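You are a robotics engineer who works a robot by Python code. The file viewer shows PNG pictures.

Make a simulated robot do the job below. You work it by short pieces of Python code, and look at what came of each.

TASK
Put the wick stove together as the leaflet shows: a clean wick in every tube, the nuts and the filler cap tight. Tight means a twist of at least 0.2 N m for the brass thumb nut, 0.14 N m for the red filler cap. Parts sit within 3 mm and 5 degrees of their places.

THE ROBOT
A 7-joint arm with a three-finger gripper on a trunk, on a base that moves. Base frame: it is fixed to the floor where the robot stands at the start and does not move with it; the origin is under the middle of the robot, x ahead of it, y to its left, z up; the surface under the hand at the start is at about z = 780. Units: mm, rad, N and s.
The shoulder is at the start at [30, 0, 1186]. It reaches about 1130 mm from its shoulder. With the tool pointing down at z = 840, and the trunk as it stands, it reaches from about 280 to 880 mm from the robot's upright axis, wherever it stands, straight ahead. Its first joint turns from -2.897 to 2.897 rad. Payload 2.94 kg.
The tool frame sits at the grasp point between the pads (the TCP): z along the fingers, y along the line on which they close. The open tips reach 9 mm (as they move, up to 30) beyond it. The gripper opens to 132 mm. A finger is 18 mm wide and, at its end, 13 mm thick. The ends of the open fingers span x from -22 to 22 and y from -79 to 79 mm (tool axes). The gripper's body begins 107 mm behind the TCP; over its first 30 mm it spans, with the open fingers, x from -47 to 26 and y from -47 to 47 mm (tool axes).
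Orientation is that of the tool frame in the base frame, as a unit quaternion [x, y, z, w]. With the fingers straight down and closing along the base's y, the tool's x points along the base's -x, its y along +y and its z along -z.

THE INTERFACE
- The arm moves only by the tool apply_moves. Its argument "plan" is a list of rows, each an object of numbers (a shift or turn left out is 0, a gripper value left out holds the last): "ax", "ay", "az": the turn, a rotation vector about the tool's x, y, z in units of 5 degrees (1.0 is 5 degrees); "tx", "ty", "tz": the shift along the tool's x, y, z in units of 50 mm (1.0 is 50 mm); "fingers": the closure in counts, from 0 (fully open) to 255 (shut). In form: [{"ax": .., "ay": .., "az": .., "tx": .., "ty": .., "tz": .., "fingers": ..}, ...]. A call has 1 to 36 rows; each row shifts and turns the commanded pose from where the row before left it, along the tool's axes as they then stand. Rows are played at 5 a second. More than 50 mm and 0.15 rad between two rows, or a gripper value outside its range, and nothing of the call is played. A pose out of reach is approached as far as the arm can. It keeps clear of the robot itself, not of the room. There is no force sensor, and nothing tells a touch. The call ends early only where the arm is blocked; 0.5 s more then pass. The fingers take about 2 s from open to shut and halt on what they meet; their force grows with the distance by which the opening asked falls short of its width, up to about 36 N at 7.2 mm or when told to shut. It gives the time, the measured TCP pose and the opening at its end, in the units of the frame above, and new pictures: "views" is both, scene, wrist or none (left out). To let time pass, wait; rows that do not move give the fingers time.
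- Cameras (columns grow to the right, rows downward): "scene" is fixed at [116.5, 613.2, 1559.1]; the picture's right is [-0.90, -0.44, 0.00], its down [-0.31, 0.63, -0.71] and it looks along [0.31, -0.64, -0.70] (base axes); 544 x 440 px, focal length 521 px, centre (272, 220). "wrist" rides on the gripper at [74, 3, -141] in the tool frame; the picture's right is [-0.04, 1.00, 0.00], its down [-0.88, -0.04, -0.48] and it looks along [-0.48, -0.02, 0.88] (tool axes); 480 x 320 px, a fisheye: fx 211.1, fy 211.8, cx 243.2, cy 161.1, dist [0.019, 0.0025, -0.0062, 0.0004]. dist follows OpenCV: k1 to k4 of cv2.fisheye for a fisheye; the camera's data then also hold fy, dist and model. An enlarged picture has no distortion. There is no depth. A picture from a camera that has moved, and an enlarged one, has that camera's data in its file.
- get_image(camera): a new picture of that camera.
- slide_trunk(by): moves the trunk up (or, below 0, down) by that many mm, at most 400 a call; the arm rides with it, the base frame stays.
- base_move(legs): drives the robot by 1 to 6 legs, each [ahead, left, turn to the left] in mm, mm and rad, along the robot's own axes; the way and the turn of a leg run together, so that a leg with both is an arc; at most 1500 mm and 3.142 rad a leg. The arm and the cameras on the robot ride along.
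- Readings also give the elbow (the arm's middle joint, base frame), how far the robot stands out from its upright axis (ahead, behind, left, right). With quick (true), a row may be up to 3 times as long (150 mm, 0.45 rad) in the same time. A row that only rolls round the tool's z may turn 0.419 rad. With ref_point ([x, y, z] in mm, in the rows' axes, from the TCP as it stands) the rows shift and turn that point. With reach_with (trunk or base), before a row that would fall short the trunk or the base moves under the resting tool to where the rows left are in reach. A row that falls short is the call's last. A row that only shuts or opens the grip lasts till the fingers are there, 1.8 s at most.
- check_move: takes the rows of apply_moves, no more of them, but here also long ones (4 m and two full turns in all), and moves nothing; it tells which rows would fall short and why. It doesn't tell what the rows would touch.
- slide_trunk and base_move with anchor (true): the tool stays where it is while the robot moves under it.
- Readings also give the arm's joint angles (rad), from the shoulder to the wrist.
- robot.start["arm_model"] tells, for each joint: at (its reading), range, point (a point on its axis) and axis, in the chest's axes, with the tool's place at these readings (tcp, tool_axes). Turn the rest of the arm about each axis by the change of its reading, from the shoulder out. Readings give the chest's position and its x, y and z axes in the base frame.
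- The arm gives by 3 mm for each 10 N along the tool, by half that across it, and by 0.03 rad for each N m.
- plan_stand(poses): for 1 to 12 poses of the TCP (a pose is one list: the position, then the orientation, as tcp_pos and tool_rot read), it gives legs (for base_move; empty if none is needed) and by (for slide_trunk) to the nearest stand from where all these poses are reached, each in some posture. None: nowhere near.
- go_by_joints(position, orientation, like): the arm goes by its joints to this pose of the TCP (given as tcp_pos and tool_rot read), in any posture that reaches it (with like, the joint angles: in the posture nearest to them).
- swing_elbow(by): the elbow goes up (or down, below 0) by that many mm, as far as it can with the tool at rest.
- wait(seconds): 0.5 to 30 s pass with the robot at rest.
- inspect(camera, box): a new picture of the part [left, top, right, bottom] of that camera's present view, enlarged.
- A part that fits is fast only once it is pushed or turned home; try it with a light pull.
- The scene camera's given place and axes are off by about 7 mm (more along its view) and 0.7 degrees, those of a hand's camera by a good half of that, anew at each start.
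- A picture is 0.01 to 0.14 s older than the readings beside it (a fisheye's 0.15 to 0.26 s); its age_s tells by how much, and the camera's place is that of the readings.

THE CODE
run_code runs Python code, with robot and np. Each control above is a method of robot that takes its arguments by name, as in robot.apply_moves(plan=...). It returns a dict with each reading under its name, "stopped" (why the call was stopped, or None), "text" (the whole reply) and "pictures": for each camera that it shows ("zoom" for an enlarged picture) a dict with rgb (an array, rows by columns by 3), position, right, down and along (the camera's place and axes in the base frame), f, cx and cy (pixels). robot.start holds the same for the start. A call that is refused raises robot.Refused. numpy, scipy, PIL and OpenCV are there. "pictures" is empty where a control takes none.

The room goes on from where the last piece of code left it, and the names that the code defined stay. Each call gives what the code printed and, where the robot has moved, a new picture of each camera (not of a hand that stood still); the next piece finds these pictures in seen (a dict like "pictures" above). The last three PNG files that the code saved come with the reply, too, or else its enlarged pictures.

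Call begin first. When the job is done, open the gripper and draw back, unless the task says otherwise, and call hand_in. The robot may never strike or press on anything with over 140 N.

Request:
begin()

```text
The code runs in /workdir/runs/start0.
time_s: 0.0
tcp_pos: [494.6, 61.8, 1148.0]
tool_rot: [0.0, 1.0, 0.0, -0.001]
gripper_width: 131.7
joint angles: [-0.131, -0.023, 0.323, 1.862, 0.0, 0.979, 0.131]
elbow: [129.3, 10.8, 1609.6]
trunk travel left (down, up): [-250.0, 290.0]
robot x, y, heading: [-1.9, 0.6, -0.001]
stands out: [549.0, 270.0, 275.0, 270.0]
chest position: [1.2, 1.2, 1188.7]
chest axes: [[1.0, 0.0, -0.0017], [0.0, 1.0, -0.0006], [0.0017, 0.0006, 1.0]]
at 0 s; pictures: scene, wrist
```

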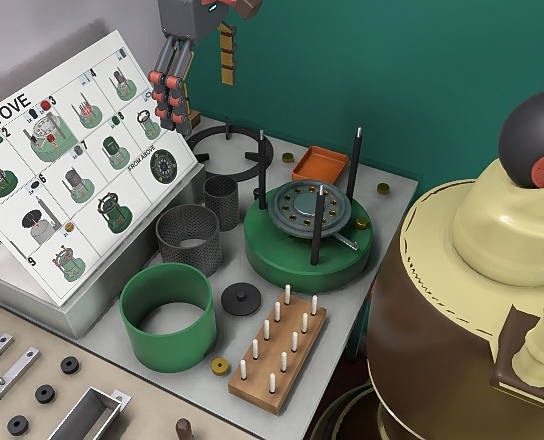

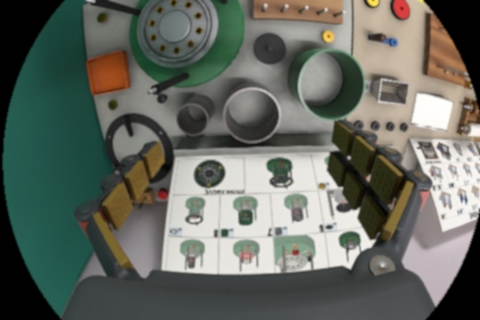

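```python
import numpy as np, cv2
from PIL import Image
print({k:v for k,v in robot.start.items() if k not in ('pictures',)})
for k,p in robot.start['pictures'].items():
    print(k,{a:b for a,b in p.items() if a!='rgb'})
r=robot.inspect(camera='scene',box=[0,20,200,200])
Image.fromarray(r['pictures']['zoom']['rgb']).save('a.png')
print(r['pictures']['zoom']['rgb'].shape, r['text'])
r=robot.inspect(camera='scene',box=[0,140,200,320])
Image.fromarray(r['pictures']['zoom']['rgb']).save('b.png')
r=robot.inspect(camera='scene',box=[180,100,420,310])
Image.fromarray(r['pictures']['zoom']['rgb']).save('c.png')
```

```text
{'stopped': None, 'text': 'time_s: 0.0\ntcp_pos: [494.6, 61.8, 1148.0]\ntool_rot: [0.0, 1.0, 0.0, -0.001]\ngripper_width: 131.7\njoint angles: [-0.131, -0.023, 0.323, 1.862, 0.0, 0.979, 0.131]\nelbow: [129.3, 10.8, 1609.6]\ntrunk travel left (down, up): [-250.0, 290.0]\nrobot x, y, heading: [-1.9, 0.6, -0.001]\nstands out: [549.0, 270.0, 275.0, 270.0]\nchest position: [1.2, 1.2, 1188.7]\nchest axes: [[1.0, 0.0, -0.0017], [0.0, 1.0, -0.0006], [0.0017, 0.0006, 1.0]]', 'time_s': 0.0, 'tcp_pos': [494.6, 61.8, 1148.0], 'tool_rot': [0.0, 1.0, 0.0, -0.001], 'gripper_width': 131.7, 'joint angles': [-0.131, -0.023, 0.323, 1.862, 0.0, 0.979, 0.131], 'elbow': [129.3, 10.8, 1609.6], 'trunk travel left (down, up)': [-250.0, 290.0], 'robot x, y, heading': [-1.9, 0.6, -0.001], 'stands out': [549.0, 270.0, 275.0, 270.0], 'chest position': [1.2, 1.2, 1188.7], 'chest axes': [[1.0, 0.0, -0.0017], [0.0, 1.0, -0.0006], [0.0017, 0.0006, 1.0]], 'arm_model': {'at': [-0.13177, -0.02286, 0.32271, 1.86244, -0.00017, 0.97861, 0.13177], 'range': [[-2.86234, 2.86234], [-1.46608, 2.05949], [-0.45379, 1.65806], [0.03491, 2.56563], [-2.86234, 2.86234], [-2.00713, 2.00713], [-3.00197, 3.00197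]], 'point': [[28.3, -0.6, -179.9], [28.0, -0.8, -1.9], [22.6, -1.6, 221.7], [127.1, 12.2, 423.2], [258.9, 29.7, 384.3], [490.1, 60.4, 228.2], [490.3, 60.4, 158.2]], 'axis': [[0.0017, 0.0006, -1.0], [-0.1313, 0.9913, 0.0004], [-0.1313, 0.9913, 0.0004], [-0.1313, 0.9913, 0.0004], [0.8239, 0.1094, -0.5561], [-0.1314, 0.9913, 0.0003], [0.0024, 0.0007, -1.0]], 'slides': [False, False, False, False, False, False, False], 'tcp': [490.8, 60.5, -39.8], 'tool_axes': [[-1.0, 0.0, -0.0024], [0.0, 1.0, 0.0007], [0.0024, 0.0007, -1.0]]}}
scene {'position': array([ 116.5,  613.2, 1559.1]), 'right': array([-0.8965, -0.443 ,  0.    ]), 'down': array([-0.3122,  0.6319, -0.7094]), 'along': array([ 0.3142, -0.636 , -0.7048]), 'f': 521.2, 'cx': 272.0, 'cy': 220.0, 'age_s': 0.039}
wrist {'position': array([ 419.8,   65.2, 1290.3]), 'right': array([ 4.350e-02,  9.991e-01, -9.000e-04]), 'down': array([ 0.8793, -0.0379,  0.4746]), 'along': array([ 0.4741, -0.0214, -0.8801]), 'f': 211.1, 'cx': 243.2, 'cy': 161.1, 'fy': 211.8, 'dist': array([ 0.019 ,  0.0025, -0.0062,  0.0004]), 'model': 'fisheye', 'age_s': 0.257}
(440, 544, 3) 2.44 times; it has an f, cx and cy of its own
at 0 s; pictures: a.png, b.png, c.png
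```

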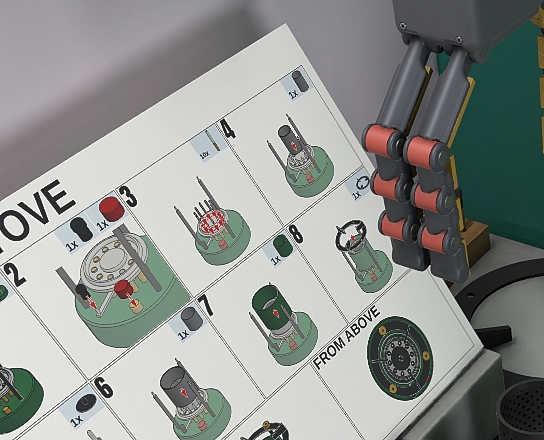

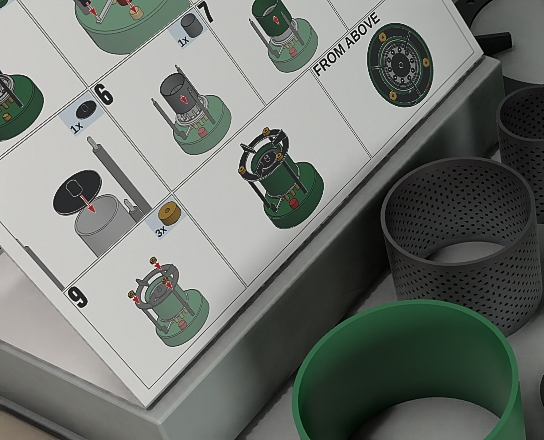

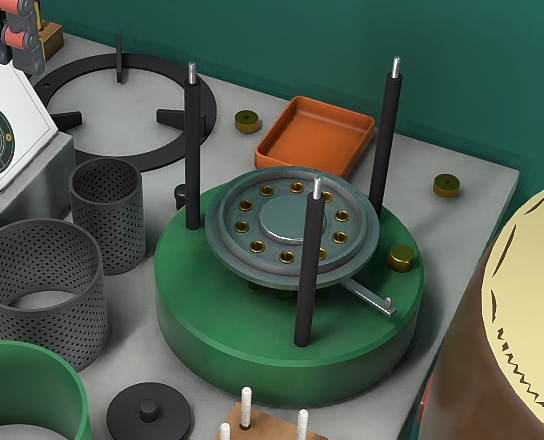

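```python
def zoom(cam,box,name=None,rot=0,scale=1):
    r=robot.inspect(camera=cam,box=[int(b) for b in box])
    p=r['pictures']['zoom']
    if name:
        im=Image.fromarray(np.ascontiguousarray(np.rot90(p['rgb'],rot)))
        if scale!=1: im=im.resize((int(im.width*scale),int(im.height*scale)),Image.LANCZOS)
        im.save(name)
    return p
p=zoom('wrist',[150,130,400,290],'a.png',2,2)
print({a:b for a,b in p.items() if a!='rgb'},p['rgb'].shape)
p=zoom('wrist',[70,0,280,180],'b.png',0,2)
p=zoom('wrist',[240,0,480,180],'c.png',0,2)
```

```text
{'position': array([ 419.8,   65.2, 1290.3]), 'right': array([ 4.350e-02,  9.991e-01, -9.000e-04]), 'down': array([ 0.8793, -0.0379,  0.4746]), 'along': array([ 0.4741, -0.0214, -0.8801]), 'f': 297.4, 'cx': 160.8, 'cy': 135.9, 'age_s': 0.257} (480, 480, 3)
at 0 s; pictures: a.png, b.png, c.png
```

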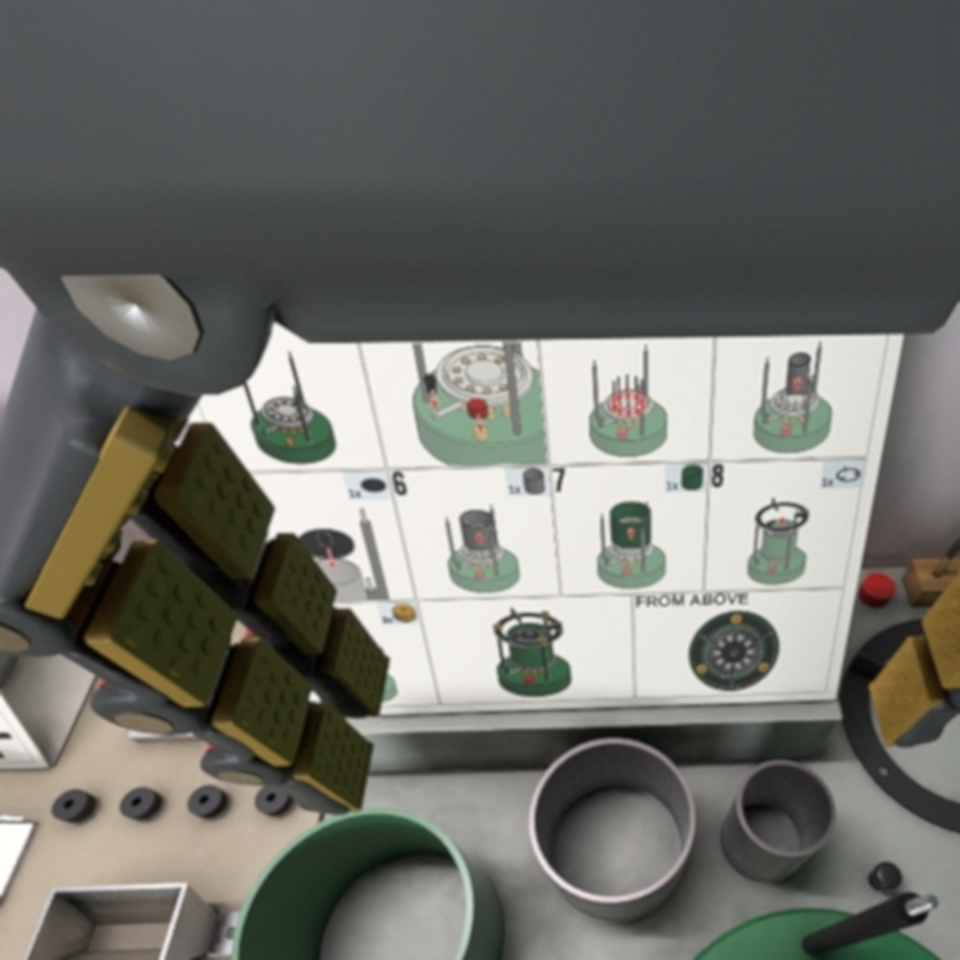

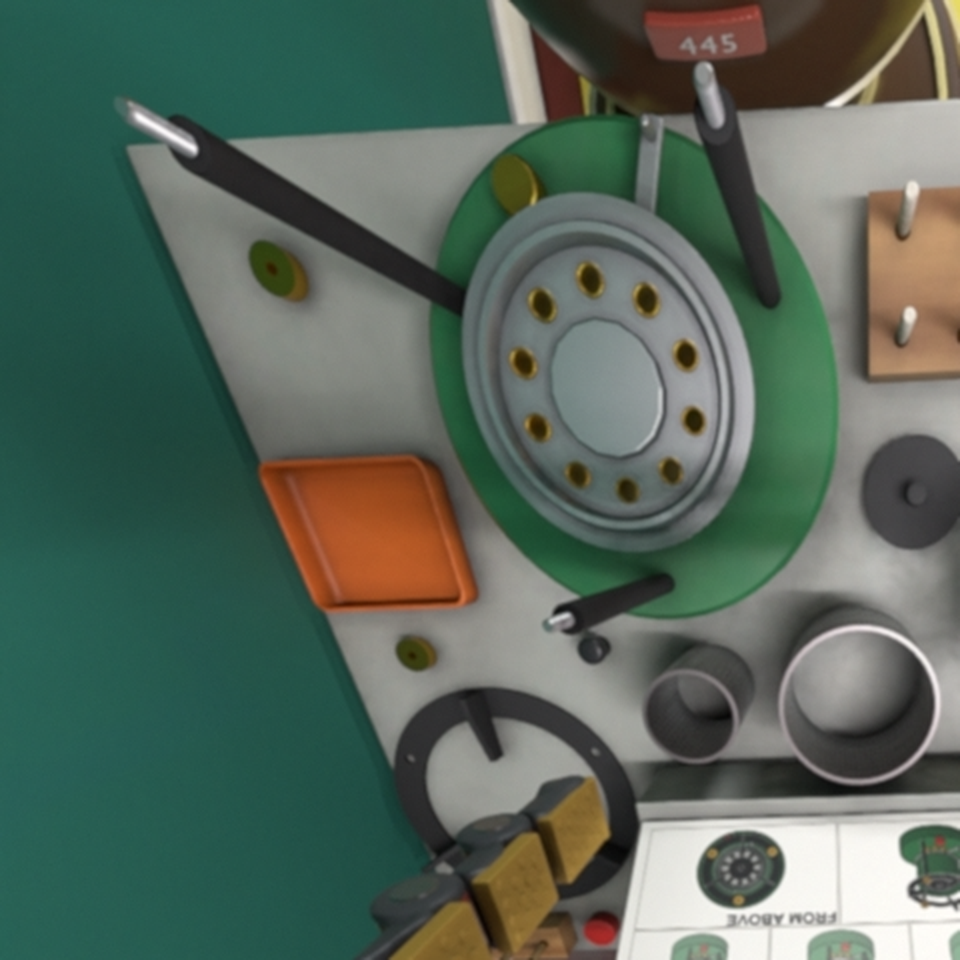

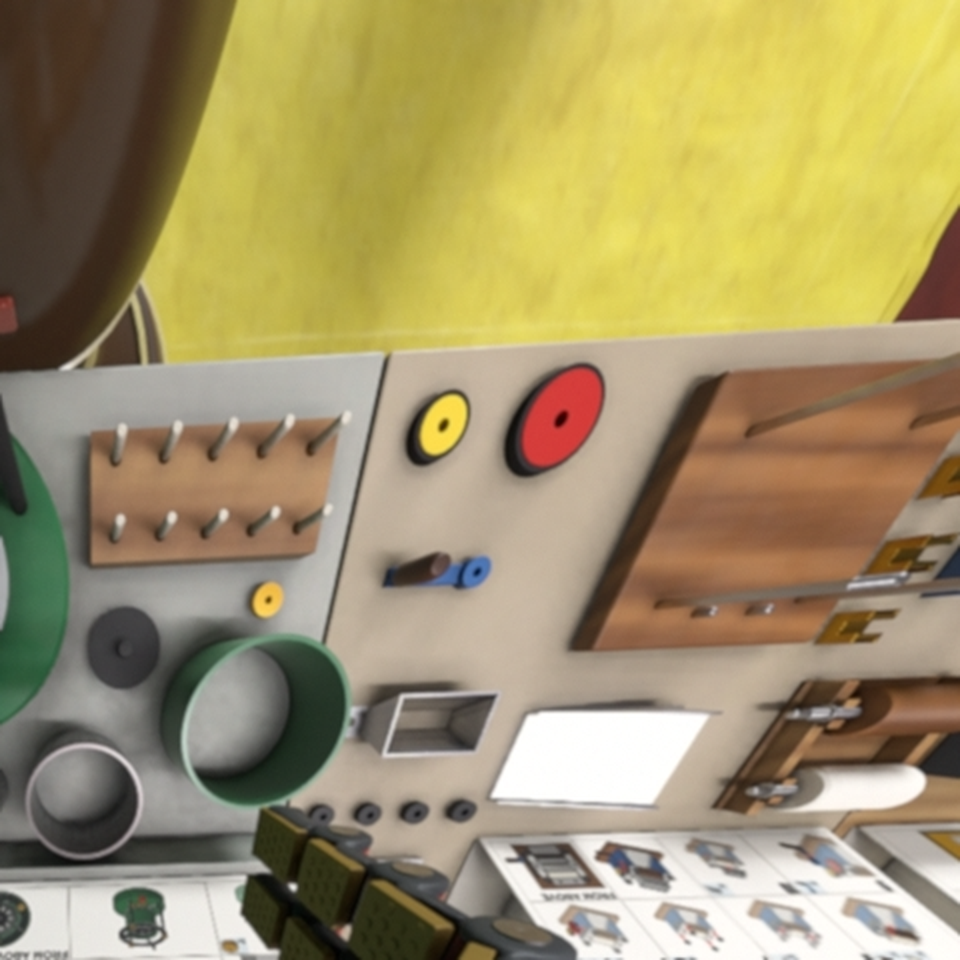

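```python
from scipy.spatial.transform import Rotation as Rot, Slerp
from PIL import ImageDraw
import json,time
np.set_printoptions(precision=2,suppress=True,linewidth=160)
def ray(p,u,v):
    if p.get('model')=='fisheye':
        K=np.array([[p['f'],0,p['cx']],[0,p['fy'],p['cy']],[0,0,1.]])
        x,y=cv2.fisheye.undistortPoints(np.array([[[u,v]]],float),K,np.array(p['dist'],float))[0,0]
    else:
        x=(u-p['cx'])/p['f'];y=(v-p['cy'])/p['f']
    d=np.array(p['along'])+x*np.array(p['right'])+y*np.array(p['down'])
    return np.array(p['position'],float),d/np.linalg.norm(d)
def onz(p,u,v,z):
    o,d=ray(p,u,v); return o+d*(z-o[2])/d[2]
def proj(p,X):
    X=np.atleast_2d(np.array(X,float))-p['position']
    c=np.stack([X@p['right'],X@p['down'],X@p['along']],1)
    if p.get('model')=='fisheye':
        r=np.hypot(c[:,0],c[:,1]);th=np.arctan2(r,c[:,2]);k=p['dist']
        td=th*(1+k[0]*th**2+k[1]*th**4+k[2]*th**6+k[3]*th**8)
        s=td/np.maximum(r,1e-9)
        return np.stack([p['cx']+p['f']*c[:,0]*s,p['cy']+p['fy']*c[:,1]*s],1)
    return np.stack([p['cx']+p['f']*c[:,0]/c[:,2],p['cy']+p['f']*c[:,1]/c[:,2]],1)
def tri(obs):
    A=np.zeros((3,3));b=np.zeros(3);rs=[]
    for p,u,v in obs:
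        o,d=ray(p,u,v);M=np.eye(3)-np.outer(d,d);A+=M;b+=M@o;rs.append((o,M))
    X=np.linalg.solve(A,b)
    return X,[round(float(np.linalg.norm(M@(X-o))),2) for o,M in rs]
S0=robot.start['pictures']['scene'];W0=robot.start['pictures']['wrist']
pc=zoom('scene',[180,100,420,310]); pb=zoom('wrist',[70,0,280,180])
for n,(a,b) in dict(post1=((317,178),(704,68)),post2=((397,58),(120,104)),post3=((192,64),(548,625)),centre=((293,217),(607,388)),filler=((401,253),(512,182)),nut1=((446,181),(271,268)),nut2=((246,117),(412,654)),lever=((388,299),(648,119)),spreader=((148,405),(915,494)),knob=((181,190),(592,650))).items():
    print(n,tri([(pc,*a),(pb,b[0]/2,b[1]/2)]))
print('red cap',onz(pb,300,464,795))
```

```text
post1 (array([ 310.07,   37.37, 1040.55]), [6.96, 6.96])
post2 (array([ 309.9 , -128.45, 1044.02]), [6.55, 6.55])
post3 (array([ 457.91,  -52.43, 1035.47]), [6.43, 6.43])
centre (array([358.11, -47.35, 910.24]), [6.83, 6.83])
filler (array([267.24, -85.88, 873.99]), [8.03, 8.03])
nut1 (array([ 274.71, -263.45,  818.16]), [7.43, 7.43])
nut2 (array([ 503.96, -269.72,  815.68]), [8.07, 8.07])
lever (array([255.17, -10.6 , 890.89]), [6.9, 6.9])
spreader (array([411.05, 126.8 , 812.4 ]), [6.84, 6.84])
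knob (array([ 508.3 , -125.31,  818.8 ]), [8.87, 8.87])
red cap [ 790.8  -201.38  795.  ]
at 0 s; pictures: 008_zoom.png, 009_zoom.png
```

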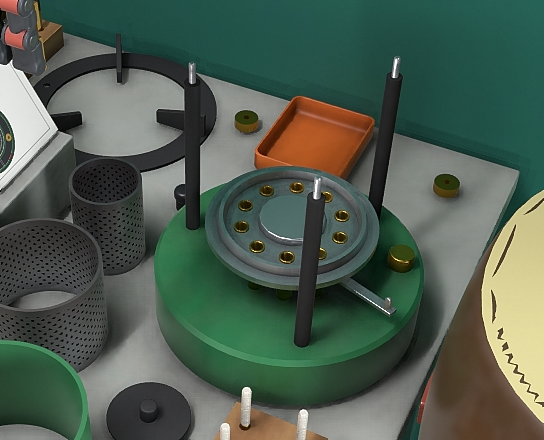

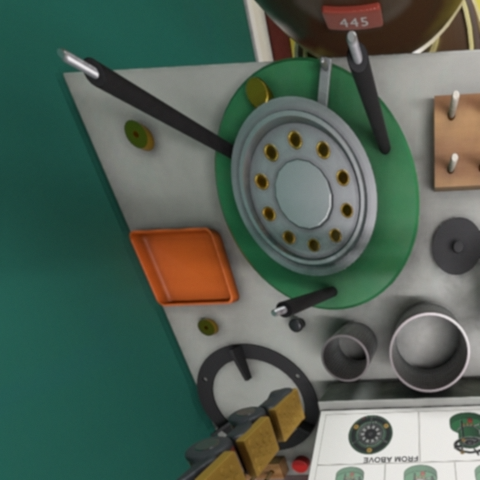

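```python
LOG=[]
class St: pass
st=St()
def upd(r):
    st.r=r; st.p=np.array(r['tcp_pos'],float); st.R=Rot.from_quat(r['tool_rot']); st.w=r['gripper_width']; st.q=np.array(r['joint angles']); st.t=r['time_s']
    return r
def sync():
    st.cp=st.p.copy(); st.cR=st.R
upd(robot.start); sync(); st.f=0
R0=Rot.from_quat([0,1,0,0])
def RD(yaw=0,tilt=0,roll=0):
    # yaw about base z (deg); tilt about tool y (deg); roll about tool x
    return Rot.from_euler('z',yaw,degrees=True)*R0*Rot.from_euler('y',tilt,degrees=True)*Rot.from_euler('x',roll,degrees=True)
def rows_to(p0,Ra,p1,Rb,step=40,astep=0.13,f=None):
    p0=np.array(p0,float);p1=np.array(p1,float)
    rv=(Ra.inv()*Rb).as_rotvec()
    n=int(max(1,np.ceil(np.linalg.norm(p1-p0)/step-1e-6),np.ceil(np.linalg.norm(rv)/astep-1e-6)))
    rows=[];R=Ra
    for i in range(n):
        d=R.inv().apply((p1-p0)/n)/50; a=np.degrees(rv/n)/5
        row=dict(tx=float(d[0]),ty=float(d[1]),tz=float(d[2]),ax=float(a[0]),ay=float(a[1]),az=float(a[2]))
        if f is not None: row['fingers']=float(f)
        rows.append(row); R=R*Rot.from_rotvec(rv/n)
    return rows
def report():
    e=st.p-st.cp; er=np.degrees((st.R*st.cR.inv()).as_rotvec())
    print(f"t={st.t} p={st.p} err={e} rerr={er} w={st.w} q={st.q} stop={st.r['stopped']}")
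def play(rows,views='none',**kw):
    for i in range(0,len(rows),36):
        last=i+36>=len(rows)
        r=upd(robot.apply_moves(plan=rows[i:i+36],views=views if last else 'none',**kw))
        if r['stopped']:
            print('STOPPED',r['text']); sync(); raise RuntimeError('stopped')
    return r
def go(p=None,R=None,step=40,astep=0.13,f=None,views='none',q=False,hold=0):
    p=st.cp.copy() if p is None else np.array(p,float); R=st.cR if R is None else R
    rows=rows_to(st.cp,st.cR,p,R,step,astep,f)+[{'tx':0}]*hold
    if f is not None: st.f=f
    r=play(rows,views); st.cp=p; st.cR=R
    if not q: report()
    return r
def check(p,R=None):
    R=st.cR if R is None else R
    print(robot.check_move(plan=rows_to(st.cp,st.cR,p,R,step=60,astep=0.2))['text'])
def grip(f,q=False):
    r=play([{'fingers':float(f)}]); st.f=f
    if not q: report()
    return r
def pic(cam='wrist'):
    r=robot.get_image(camera=cam); p=r['pictures'][cam]; p['tp']=st.p.copy(); p['tR']=st.R; return p
_zoom=zoom
def zoom(cam,box,name=None,rot=0,scale=1):
    p=_zoom(cam,box,name,rot,scale); p['tp']=st.p.copy(); p['tR']=st.R; return p
def save(p,name,scale=2,rot=0):
    im=Image.fromarray(np.ascontiguousarray(np.rot90(p['rgb'],rot)));im.resize((int(im.width*scale),int(im.height*scale)),Image.LANCZOS).save(name)
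check([560,130,1150],RD(0,-20))
r=go([560,130,1150],RD(0,-20))
print(r['text'])
```

```text
every row is in reach
t=1.7 p=[ 560.2  129.2 1150.1] err=[ 0.2 -0.8  0.1] rerr=[-0.13 -0.04  0.09] w=131.7 q=[-0.29 -0.06  0.38  1.88 -0.17  0.62  0.41] stop=None
time_s: 1.7
tcp_pos: [560.2, 129.2, 1150.1]
tool_rot: [-0.001, 0.985, -0.001, 0.174]
gripper_width: 131.7
joint angles: [-0.286, -0.061, 0.377, 1.88, -0.169, 0.616, 0.405]
elbow: [120.8, 26.1, 1611.7]
joints allow a turn about the tool's z of: [2.618, -3.316]
trunk travel left (down, up): [-250.0, 290.0]
robot x, y, heading: [-1.9, 0.6, -0.001]
stands out: [584.0, 270.0, 275.0, 270.0]
chest position: [1.1, 1.4, 1188.7]
chest axes: [[1.0, 0.0001, -0.0016], [-0.0001, 1.0, -0.0008], [0.0016, 0.0008, 1.0]]
at 2 s; pictures: scene, wrist
```

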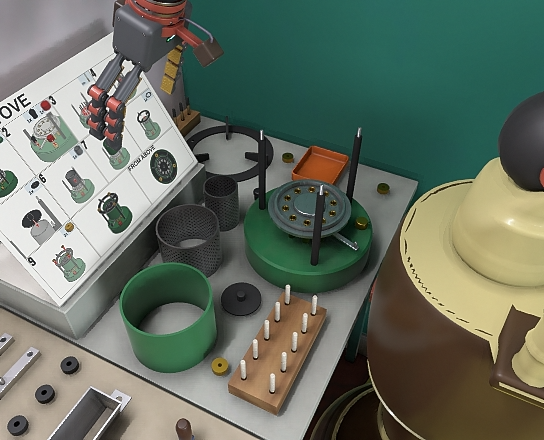

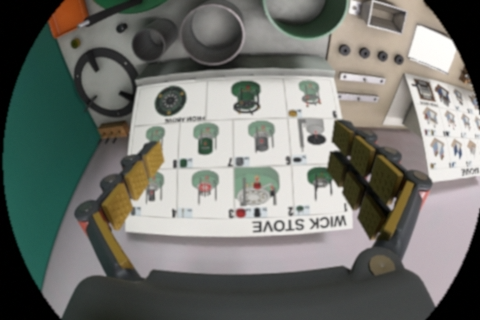

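```python
r=go([590,130,1150],RD(0,-32))
p=zoom('wrist',[120,20,360,200],'a.png',2,2.4)
p=zoom('wrist',[228,110,328,180],'b.png',2,2)
p=zoom('wrist',[140,20,290,100],'c.png',2,2)
```

```text
t=3.0 p=[ 588.7  128.  1150.1] err=[-1.3 -2.   0.1] rerr=[-0.14 -0.05  0.08] w=131.7 q=[-0.3  -0.12  0.46  1.91 -0.45  0.38  0.67] stop=None
at 3 s; pictures: scene, wrist, a.png, b.png, c.png
```

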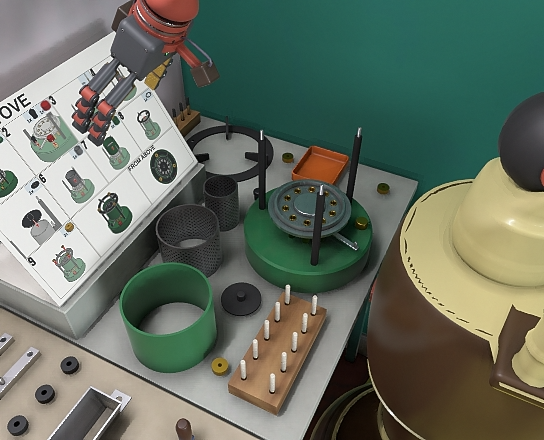

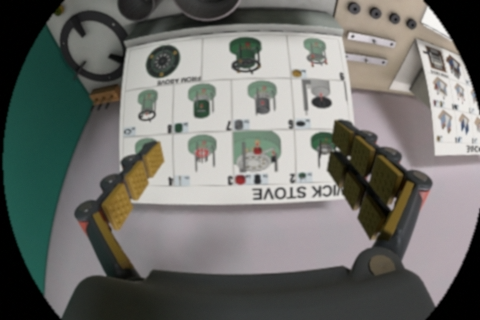

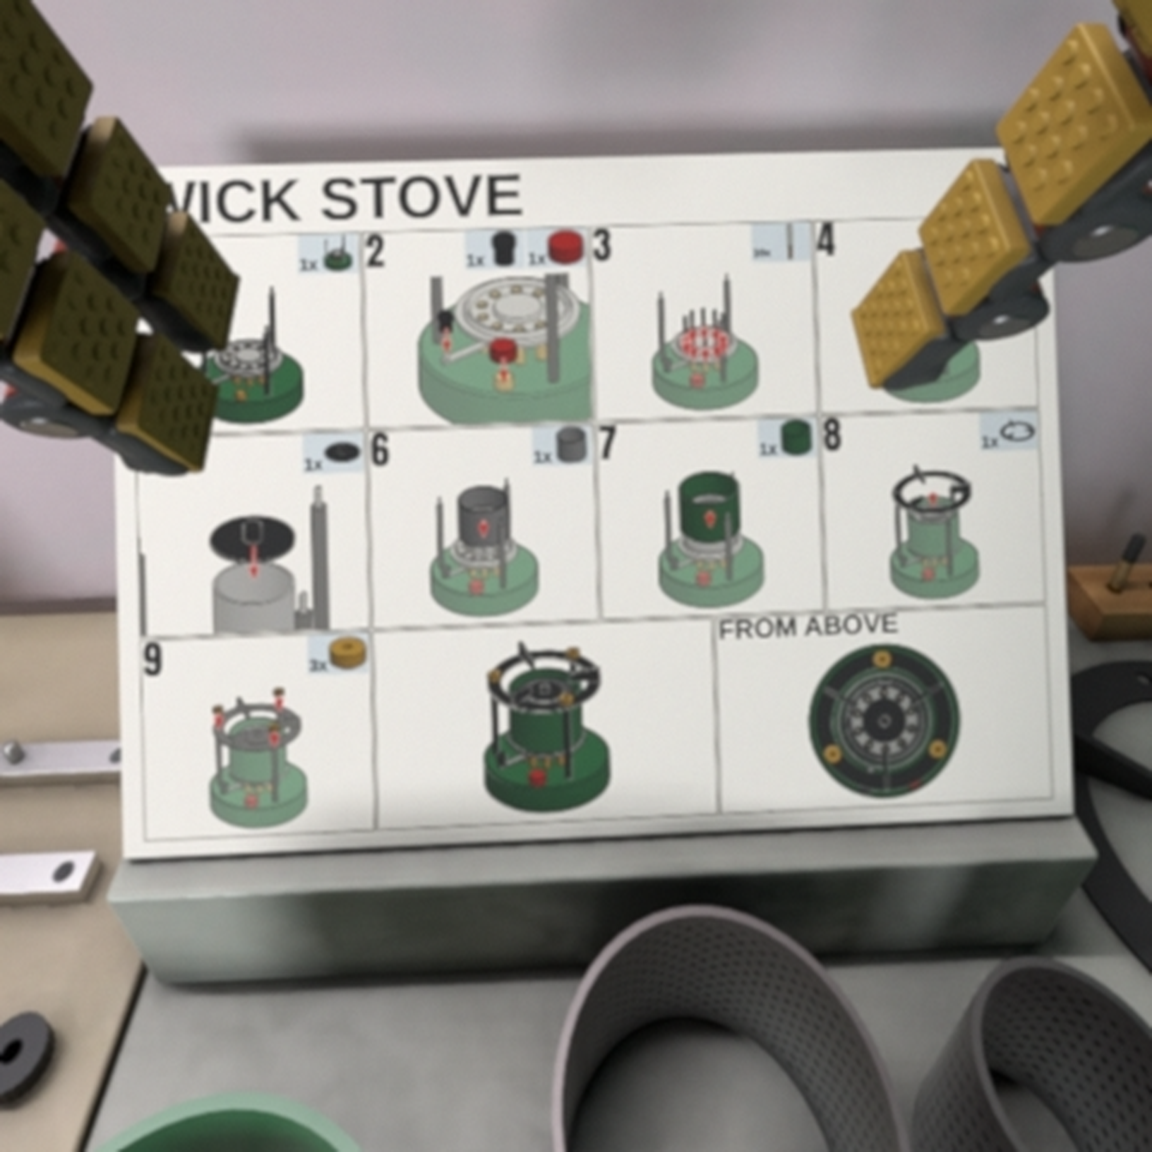

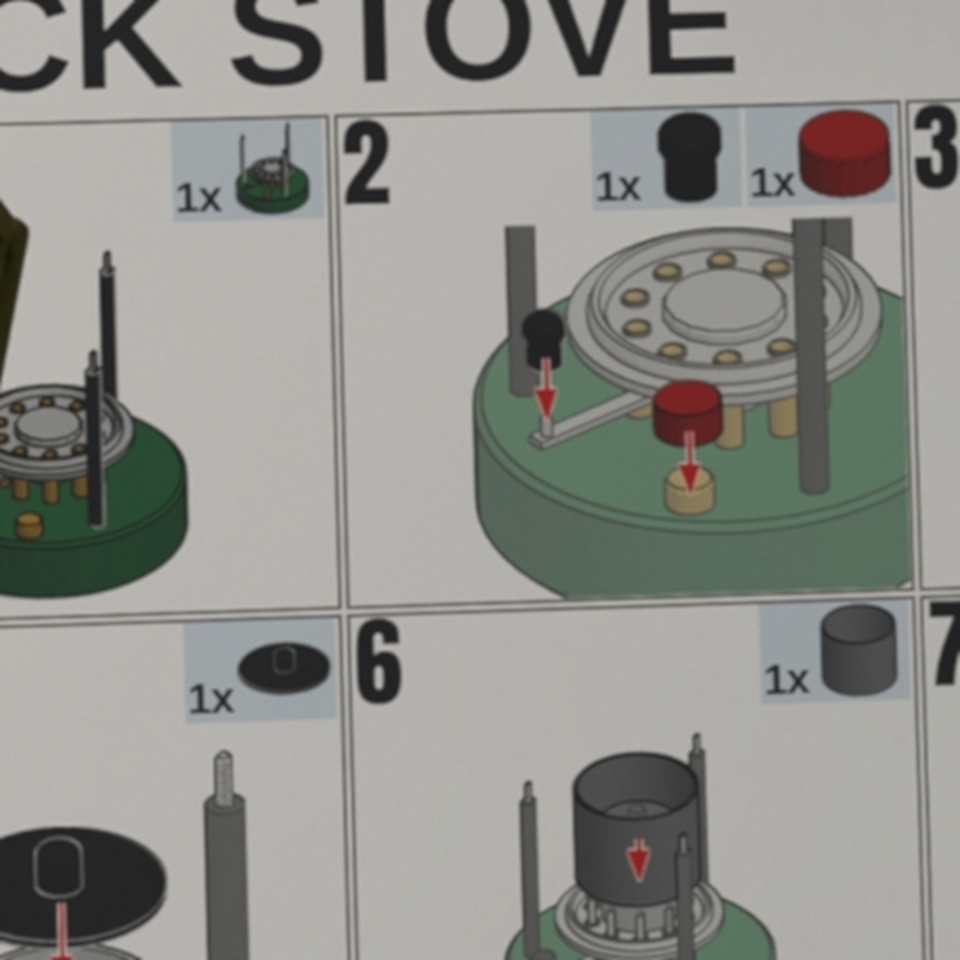

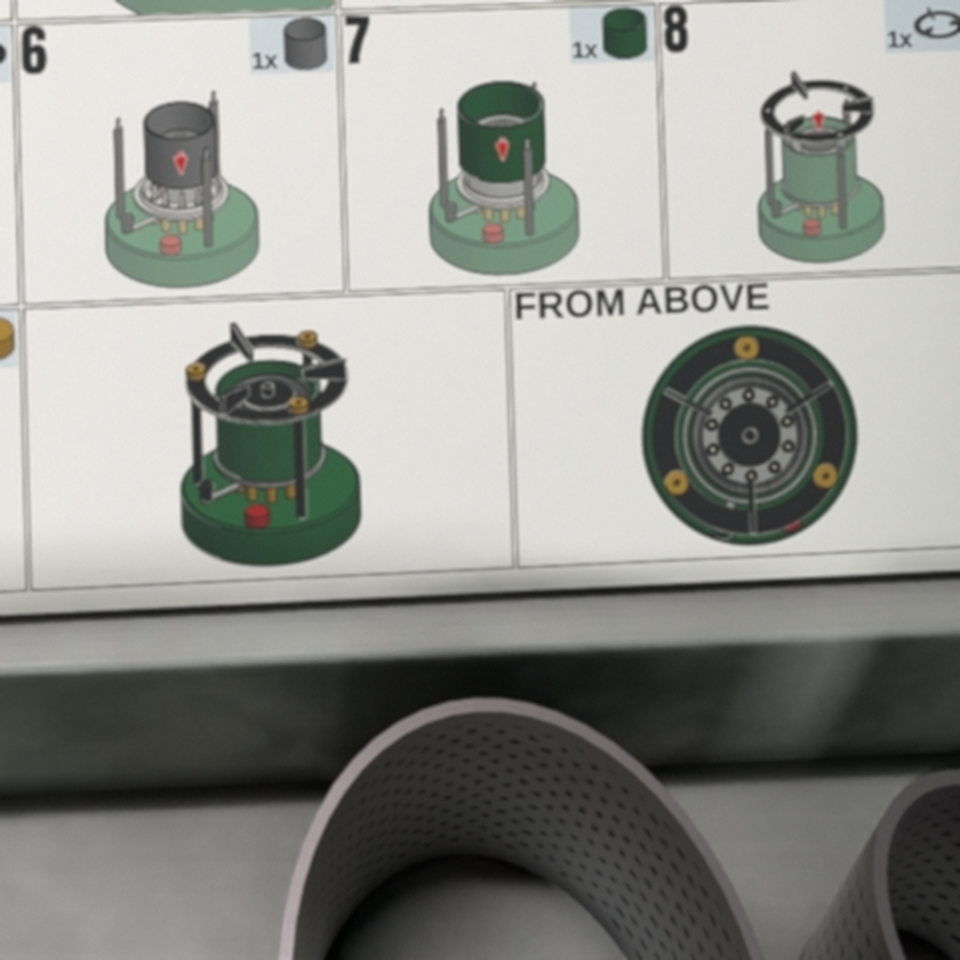

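```python
p=zoom('wrist',[160,130,240,190],'a.png',2,2)
p=zoom('scene',[220,275,340,420],'b.png',0,2)
p=zoom('scene',[150,90,250,170],'c.png',0,2)
```

```text
at 3 s; pictures: a.png, b.png, c.png
```

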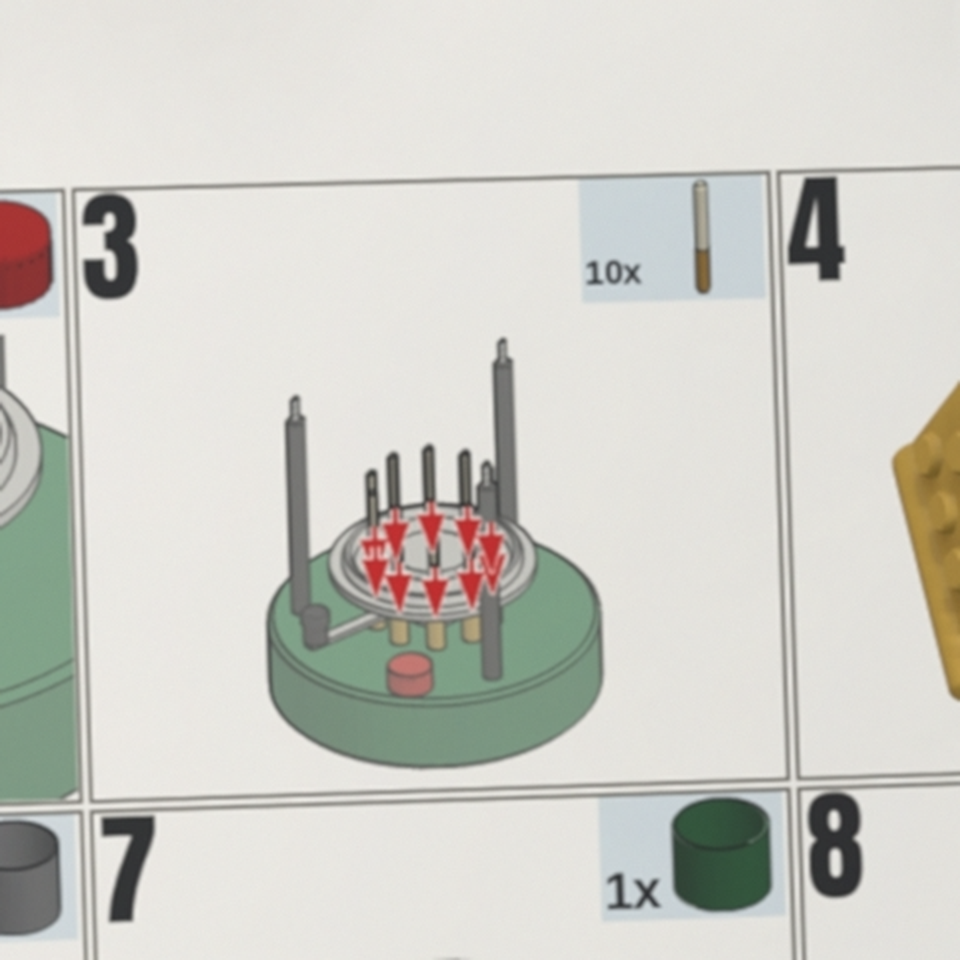

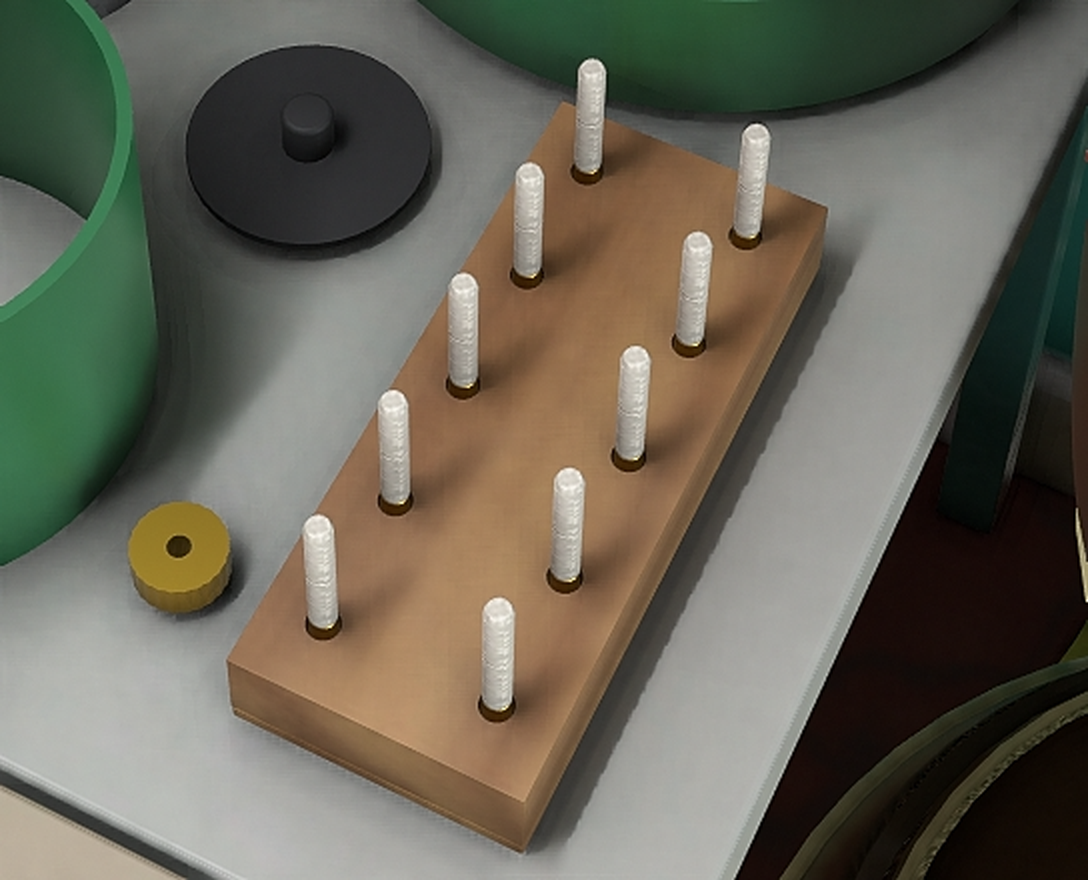

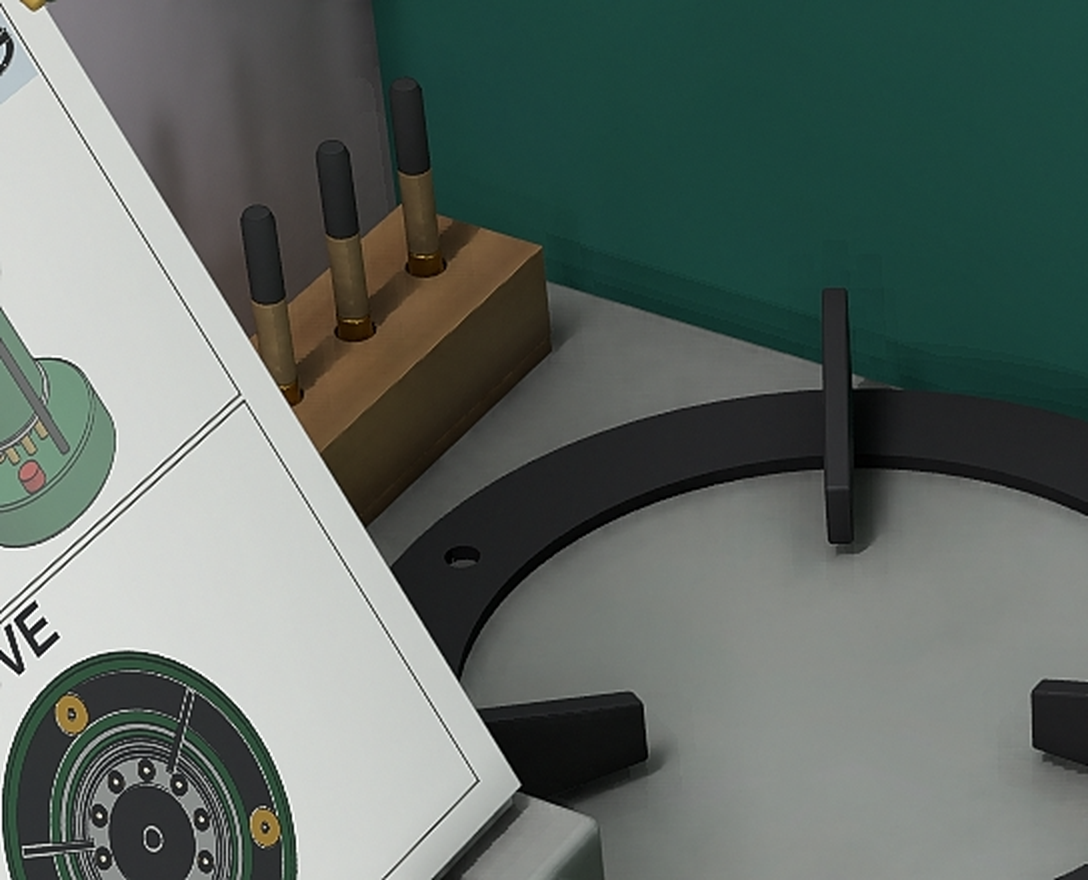

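```python
r=go([420,250,1150],RD(0,0))
r=play([{'tx':0}]); report()
tab=[]
for f in [60,120,160,200,220,235,245,255]:
    grip(f,q=True); tab.append((f,st.w))
print(tab); report()
p=pic('wrist'); save(p,'a.png',2)
S=pic('scene'); uv=proj(S,st.p)[0]; print(uv)
p=zoom('scene',[uv[0]-60,uv[1]-70,uv[0]+60,uv[1]+30],'b.png',0,2)
p=zoom('wrist',[200,110,300,210],'c.png',0,2)
```

```text
t=4.8 p=[ 417.7  247.9 1149.7] err=[-2.3 -2.1 -0.3] rerr=[ 0.11 -0.11 -0.11] w=131.7 q=[-0.57 -0.05  0.34  1.87 -0.    0.98  0.57] stop=None
t=5.1 p=[ 417.6  248.3 1149.4] err=[-2.4 -1.7 -0.6] rerr=[ 0.11 -0.11 -0.11] w=131.7 q=[-0.57 -0.05  0.34  1.87  0.    0.98  0.57] stop=None
[(60, 100.7), (120, 70.3), (160, 48.9), (200, 29.0), (220, 18.0), (235, 9.8), (245, 5.5), (255, 0.4)]
t=13.5 p=[ 419.6  247.8 1150.4] err=[-0.4 -2.2  0.4] rerr=[-0.23 -0.46 -0.11] w=0.4 q=[-0.57 -0.05  0.34  1.87 -0.01  0.97  0.58] stop=None
[179.   189.87]
at 14 s; pictures: scene, wrist, a.png, b.png, c.png
```

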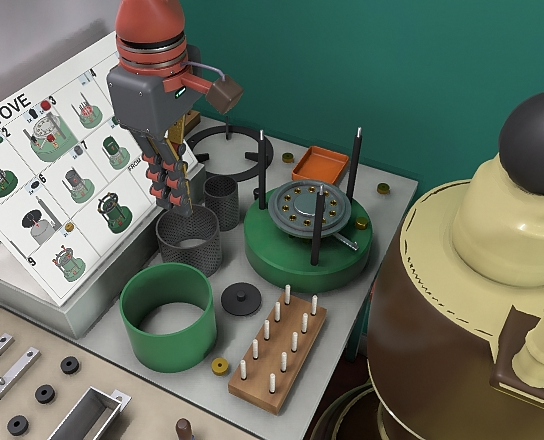

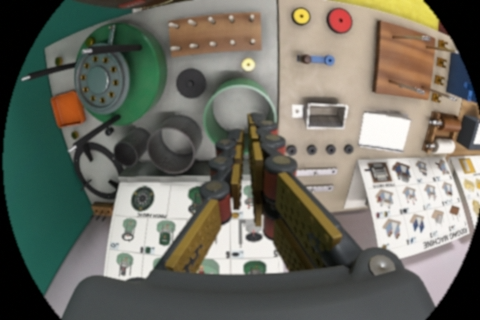

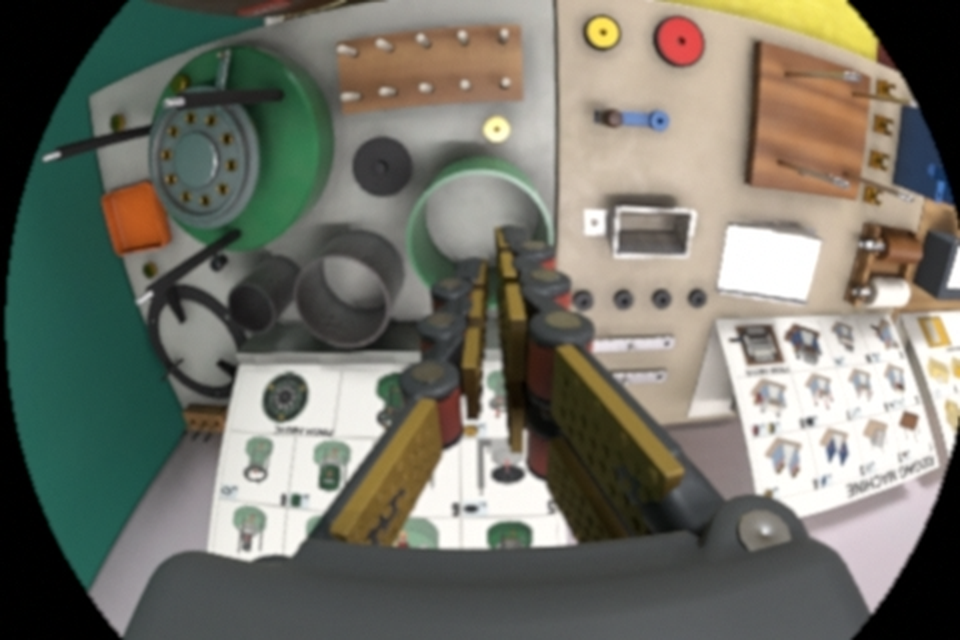

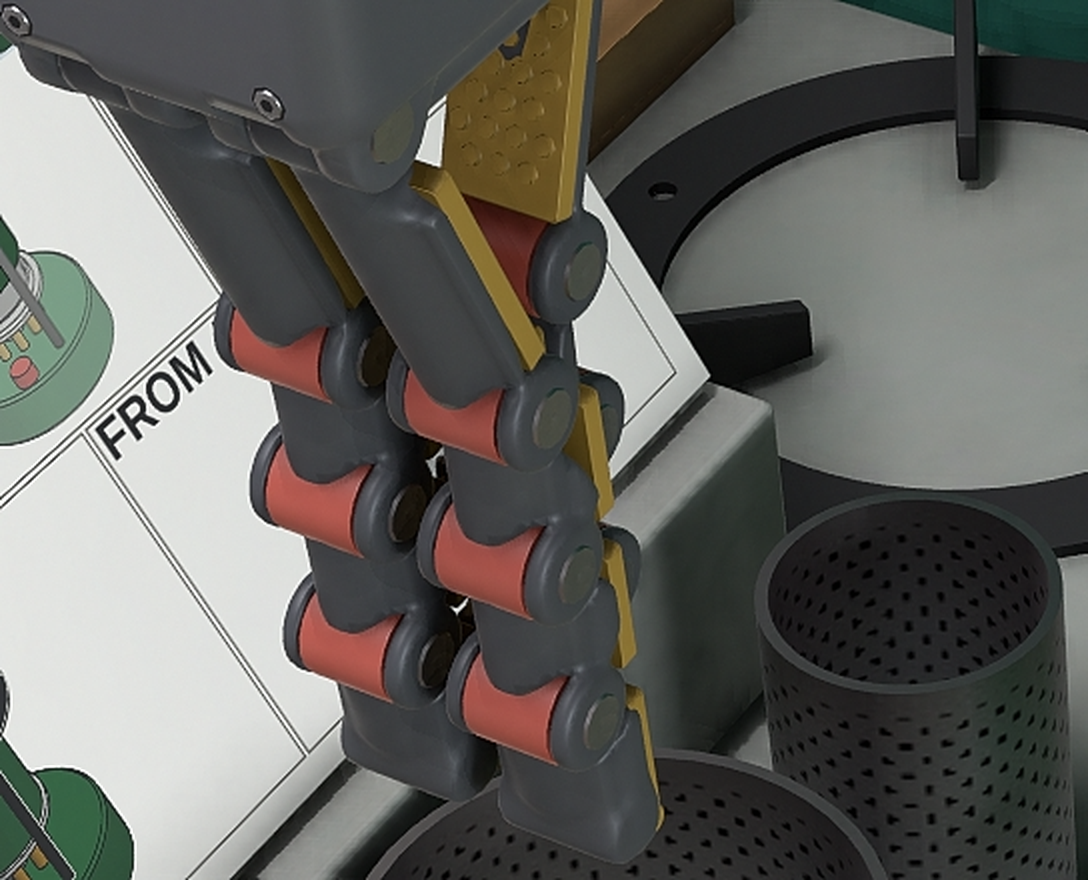

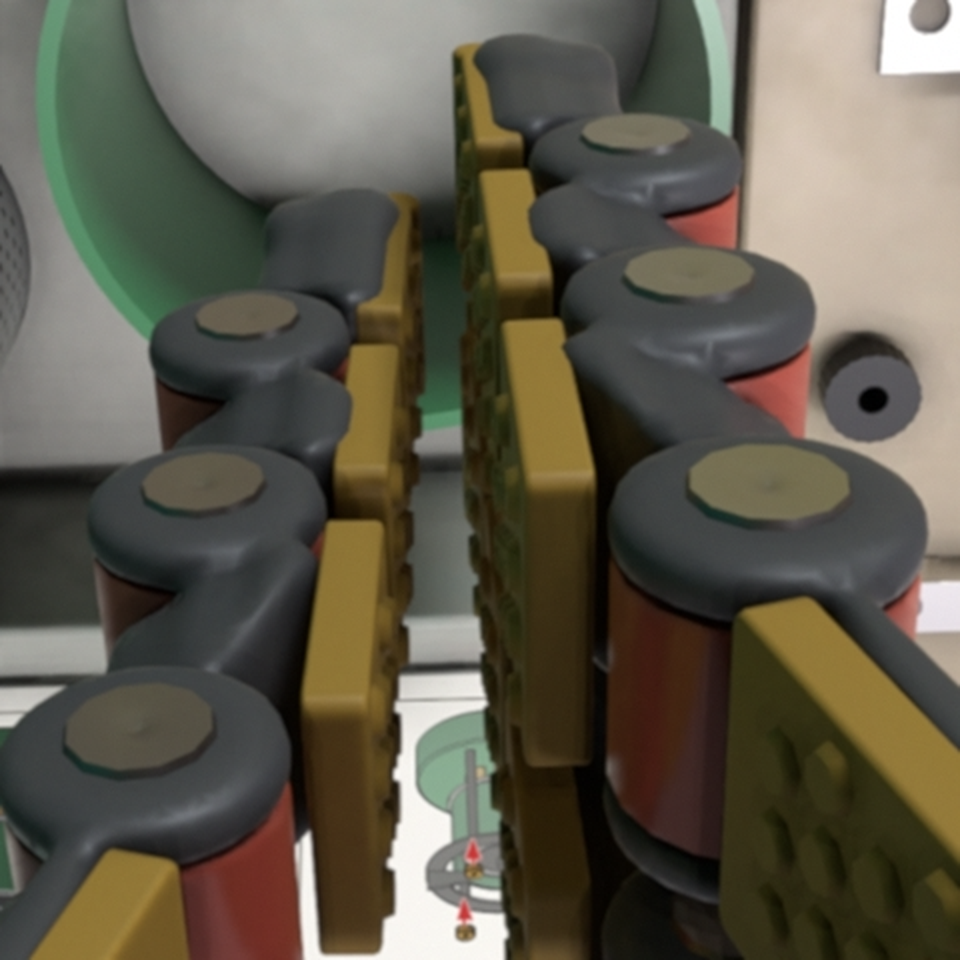

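```python
for i in range(4):
    play([{'tx':0}]); report()
for d in [(1,0,0),(1,0,0),(1,0,0),(-1,0,0),(-1,0,0),(-1,0,0),(0,1,0),(0,1,0),(0,-1,0),(0,-1,0),(0,0,5),(0,0,-5)]:
    go(st.cp+d)
for i in range(3):
    upd(robot.wait(seconds=0.5)); report()
```

```text
t=13.8 p=[ 419.6  247.8 1150.4] err=[-0.4 -2.2  0.4] rerr=[-0.23 -0.46 -0.11] w=0.4 q=[-0.57 -0.05  0.34  1.87 -0.01  0.97  0.58] stop=None
t=14.1 p=[ 419.6  247.8 1150.4] err=[-0.4 -2.2  0.4] rerr=[-0.23 -0.46 -0.11] w=0.4 q=[-0.57 -0.05  0.34  1.87 -0.01  0.97  0.58] stop=None
t=14.4 p=[ 419.6  247.8 1150.4] err=[-0.4 -2.2  0.4] rerr=[-0.23 -0.46 -0.11] w=0.4 q=[-0.57 -0.05  0.34  1.87 -0.01  0.97  0.58] stop=None
t=14.7 p=[ 419.6  247.8 1150.4] err=[-0.4 -2.2  0.4] rerr=[-0.23 -0.46 -0.11] w=0.4 q=[-0.57 -0.05  0.34  1.87 -0.01  0.97  0.58] stop=None
t=15.5 p=[ 421.2  249.1 1149. ] err=[ 0.2 -0.9 -1. ] rerr=[-0.23 -0.46 -0.11] w=0.4 q=[-0.57 -0.05  0.34  1.87 -0.01  0.97  0.58] stop=None
t=16.0 p=[ 421.2  248.4 1150.4] err=[-0.8 -1.6  0.4] rerr=[-0.23 -0.46 -0.11] w=0.4 q=[-0.57 -0.05  0.34  1.87 -0.01  0.98  0.57] stop=None
t=16.7 p=[ 421.2  249.6 1149.9] err=[-1.8 -0.4 -0.1] rerr=[-0.11 -0.46 -0.11] w=0.4 q=[-0.57 -0.05  0.34  1.87 -0.01  0.98  0.57] stop=None
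t=17.5 p=[ 422.   248.7 1148.7] err=[ 0.  -1.3 -1.3] rerr=[-0.23 -0.46 -0.11] w=0.4 q=[-0.57 -0.05  0.34  1.87 -0.01  0.97  0.57] stop=None
t=18.2 p=[ 420.   248.4 1149.8] err=[-1.  -1.6 -0.2] rerr=[-0.23 -0.46 -0.11] w=0.4 q=[-0.57 -0.05  0.34  1.87 -0.01  0.98  0.58] stop=None
t=18.6 p=[ 418.8  250.2 1150.8] err=[-1.2  0.2  0.8] rerr=[-0.23 -0.46 -0.11] w=0.4 q=[-0.57 -0.05  0.34  1.87 -0.01  0.98  0.58] stop=None
t=19.1 p=[ 419.7  250.1 1149.4] err=[-0.3 -0.9 -0.6] rerr=[-0.23 -0.46 -0.11] w=0.4 q=[-0.57 -0.05  0.34  1.87 -0.01  0.98  0.58] stop=None
t=19.6 p=[ 419.9  251.9 1150.1] err=[-0.1 -0.1  0.1] rerr=[-0.23 -0.46 -0.11] w=0.4 q=[-0.58 -0.05  0.34  1.87 -0.01  0.98  0.58] stop=None
t=20.3 p=[ 420.4  251.  1149.4] err=[ 0.4  0.  -0.6] rerr=[-0.11 -0.46 -0.11] w=0.4 q=[-0.57 -0.05  0.34  1.87 -0.01  0.98  0.58] stop=None
t=20.7 p=[ 419.9  249.8 1148.7] err=[-0.1 -0.2 -1.3] rerr=[-0.23 -0.46 -0.11] w=0.4 q=[-0.57 -0.05  0.34  1.87 -0.01  0.97  0.58] stop=None
t=21.2 p=[ 419.4  250.5 1155.4] err=[-0.6  0.5  0.4] rerr=[-0.11 -0.46 -0.11] w=0.4 q=[-0.57 -0.06  0.34  1.87 -0.01  0.99  0.58] stop=None
t=21.9 p=[ 417.8  250.  1149.7] err=[-2.2  0.  -0.3] rerr=[-0.23 -0.46 -0.11] w=0.4 q=[-0.57 -0.05  0.34  1.87 -0.01  0.98  0.58] stop=None
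t=22.4 p=[ 417.8  250.  1149.8] err=[-2.2  0.  -0.2] rerr=[-0.23 -0.46 -0.11] w=0.4 q=[-0.57 -0.05  0.34  1.87 -0.01  0.98  0.58] stop=None
t=22.9 p=[ 417.8  250.  1149.8] err=[-2.2  0.  -0.2] rerr=[-0.23 -0.46 -0.11] w=0.4 q=[-0.57 -0.05  0.34  1.87 -0.01  0.98  0.58] stop=None
t=23.4 p=[ 417.8  250.  1149.8] err=[-2.2  0.  -0.2] rerr=[-0.23 -0.46 -0.11] w=0.4 q=[-0.57 -0.05  0.34  1.87 -0.01  0.98  0.58] stop=None
at 23 s; pictures: scene, wrist
```

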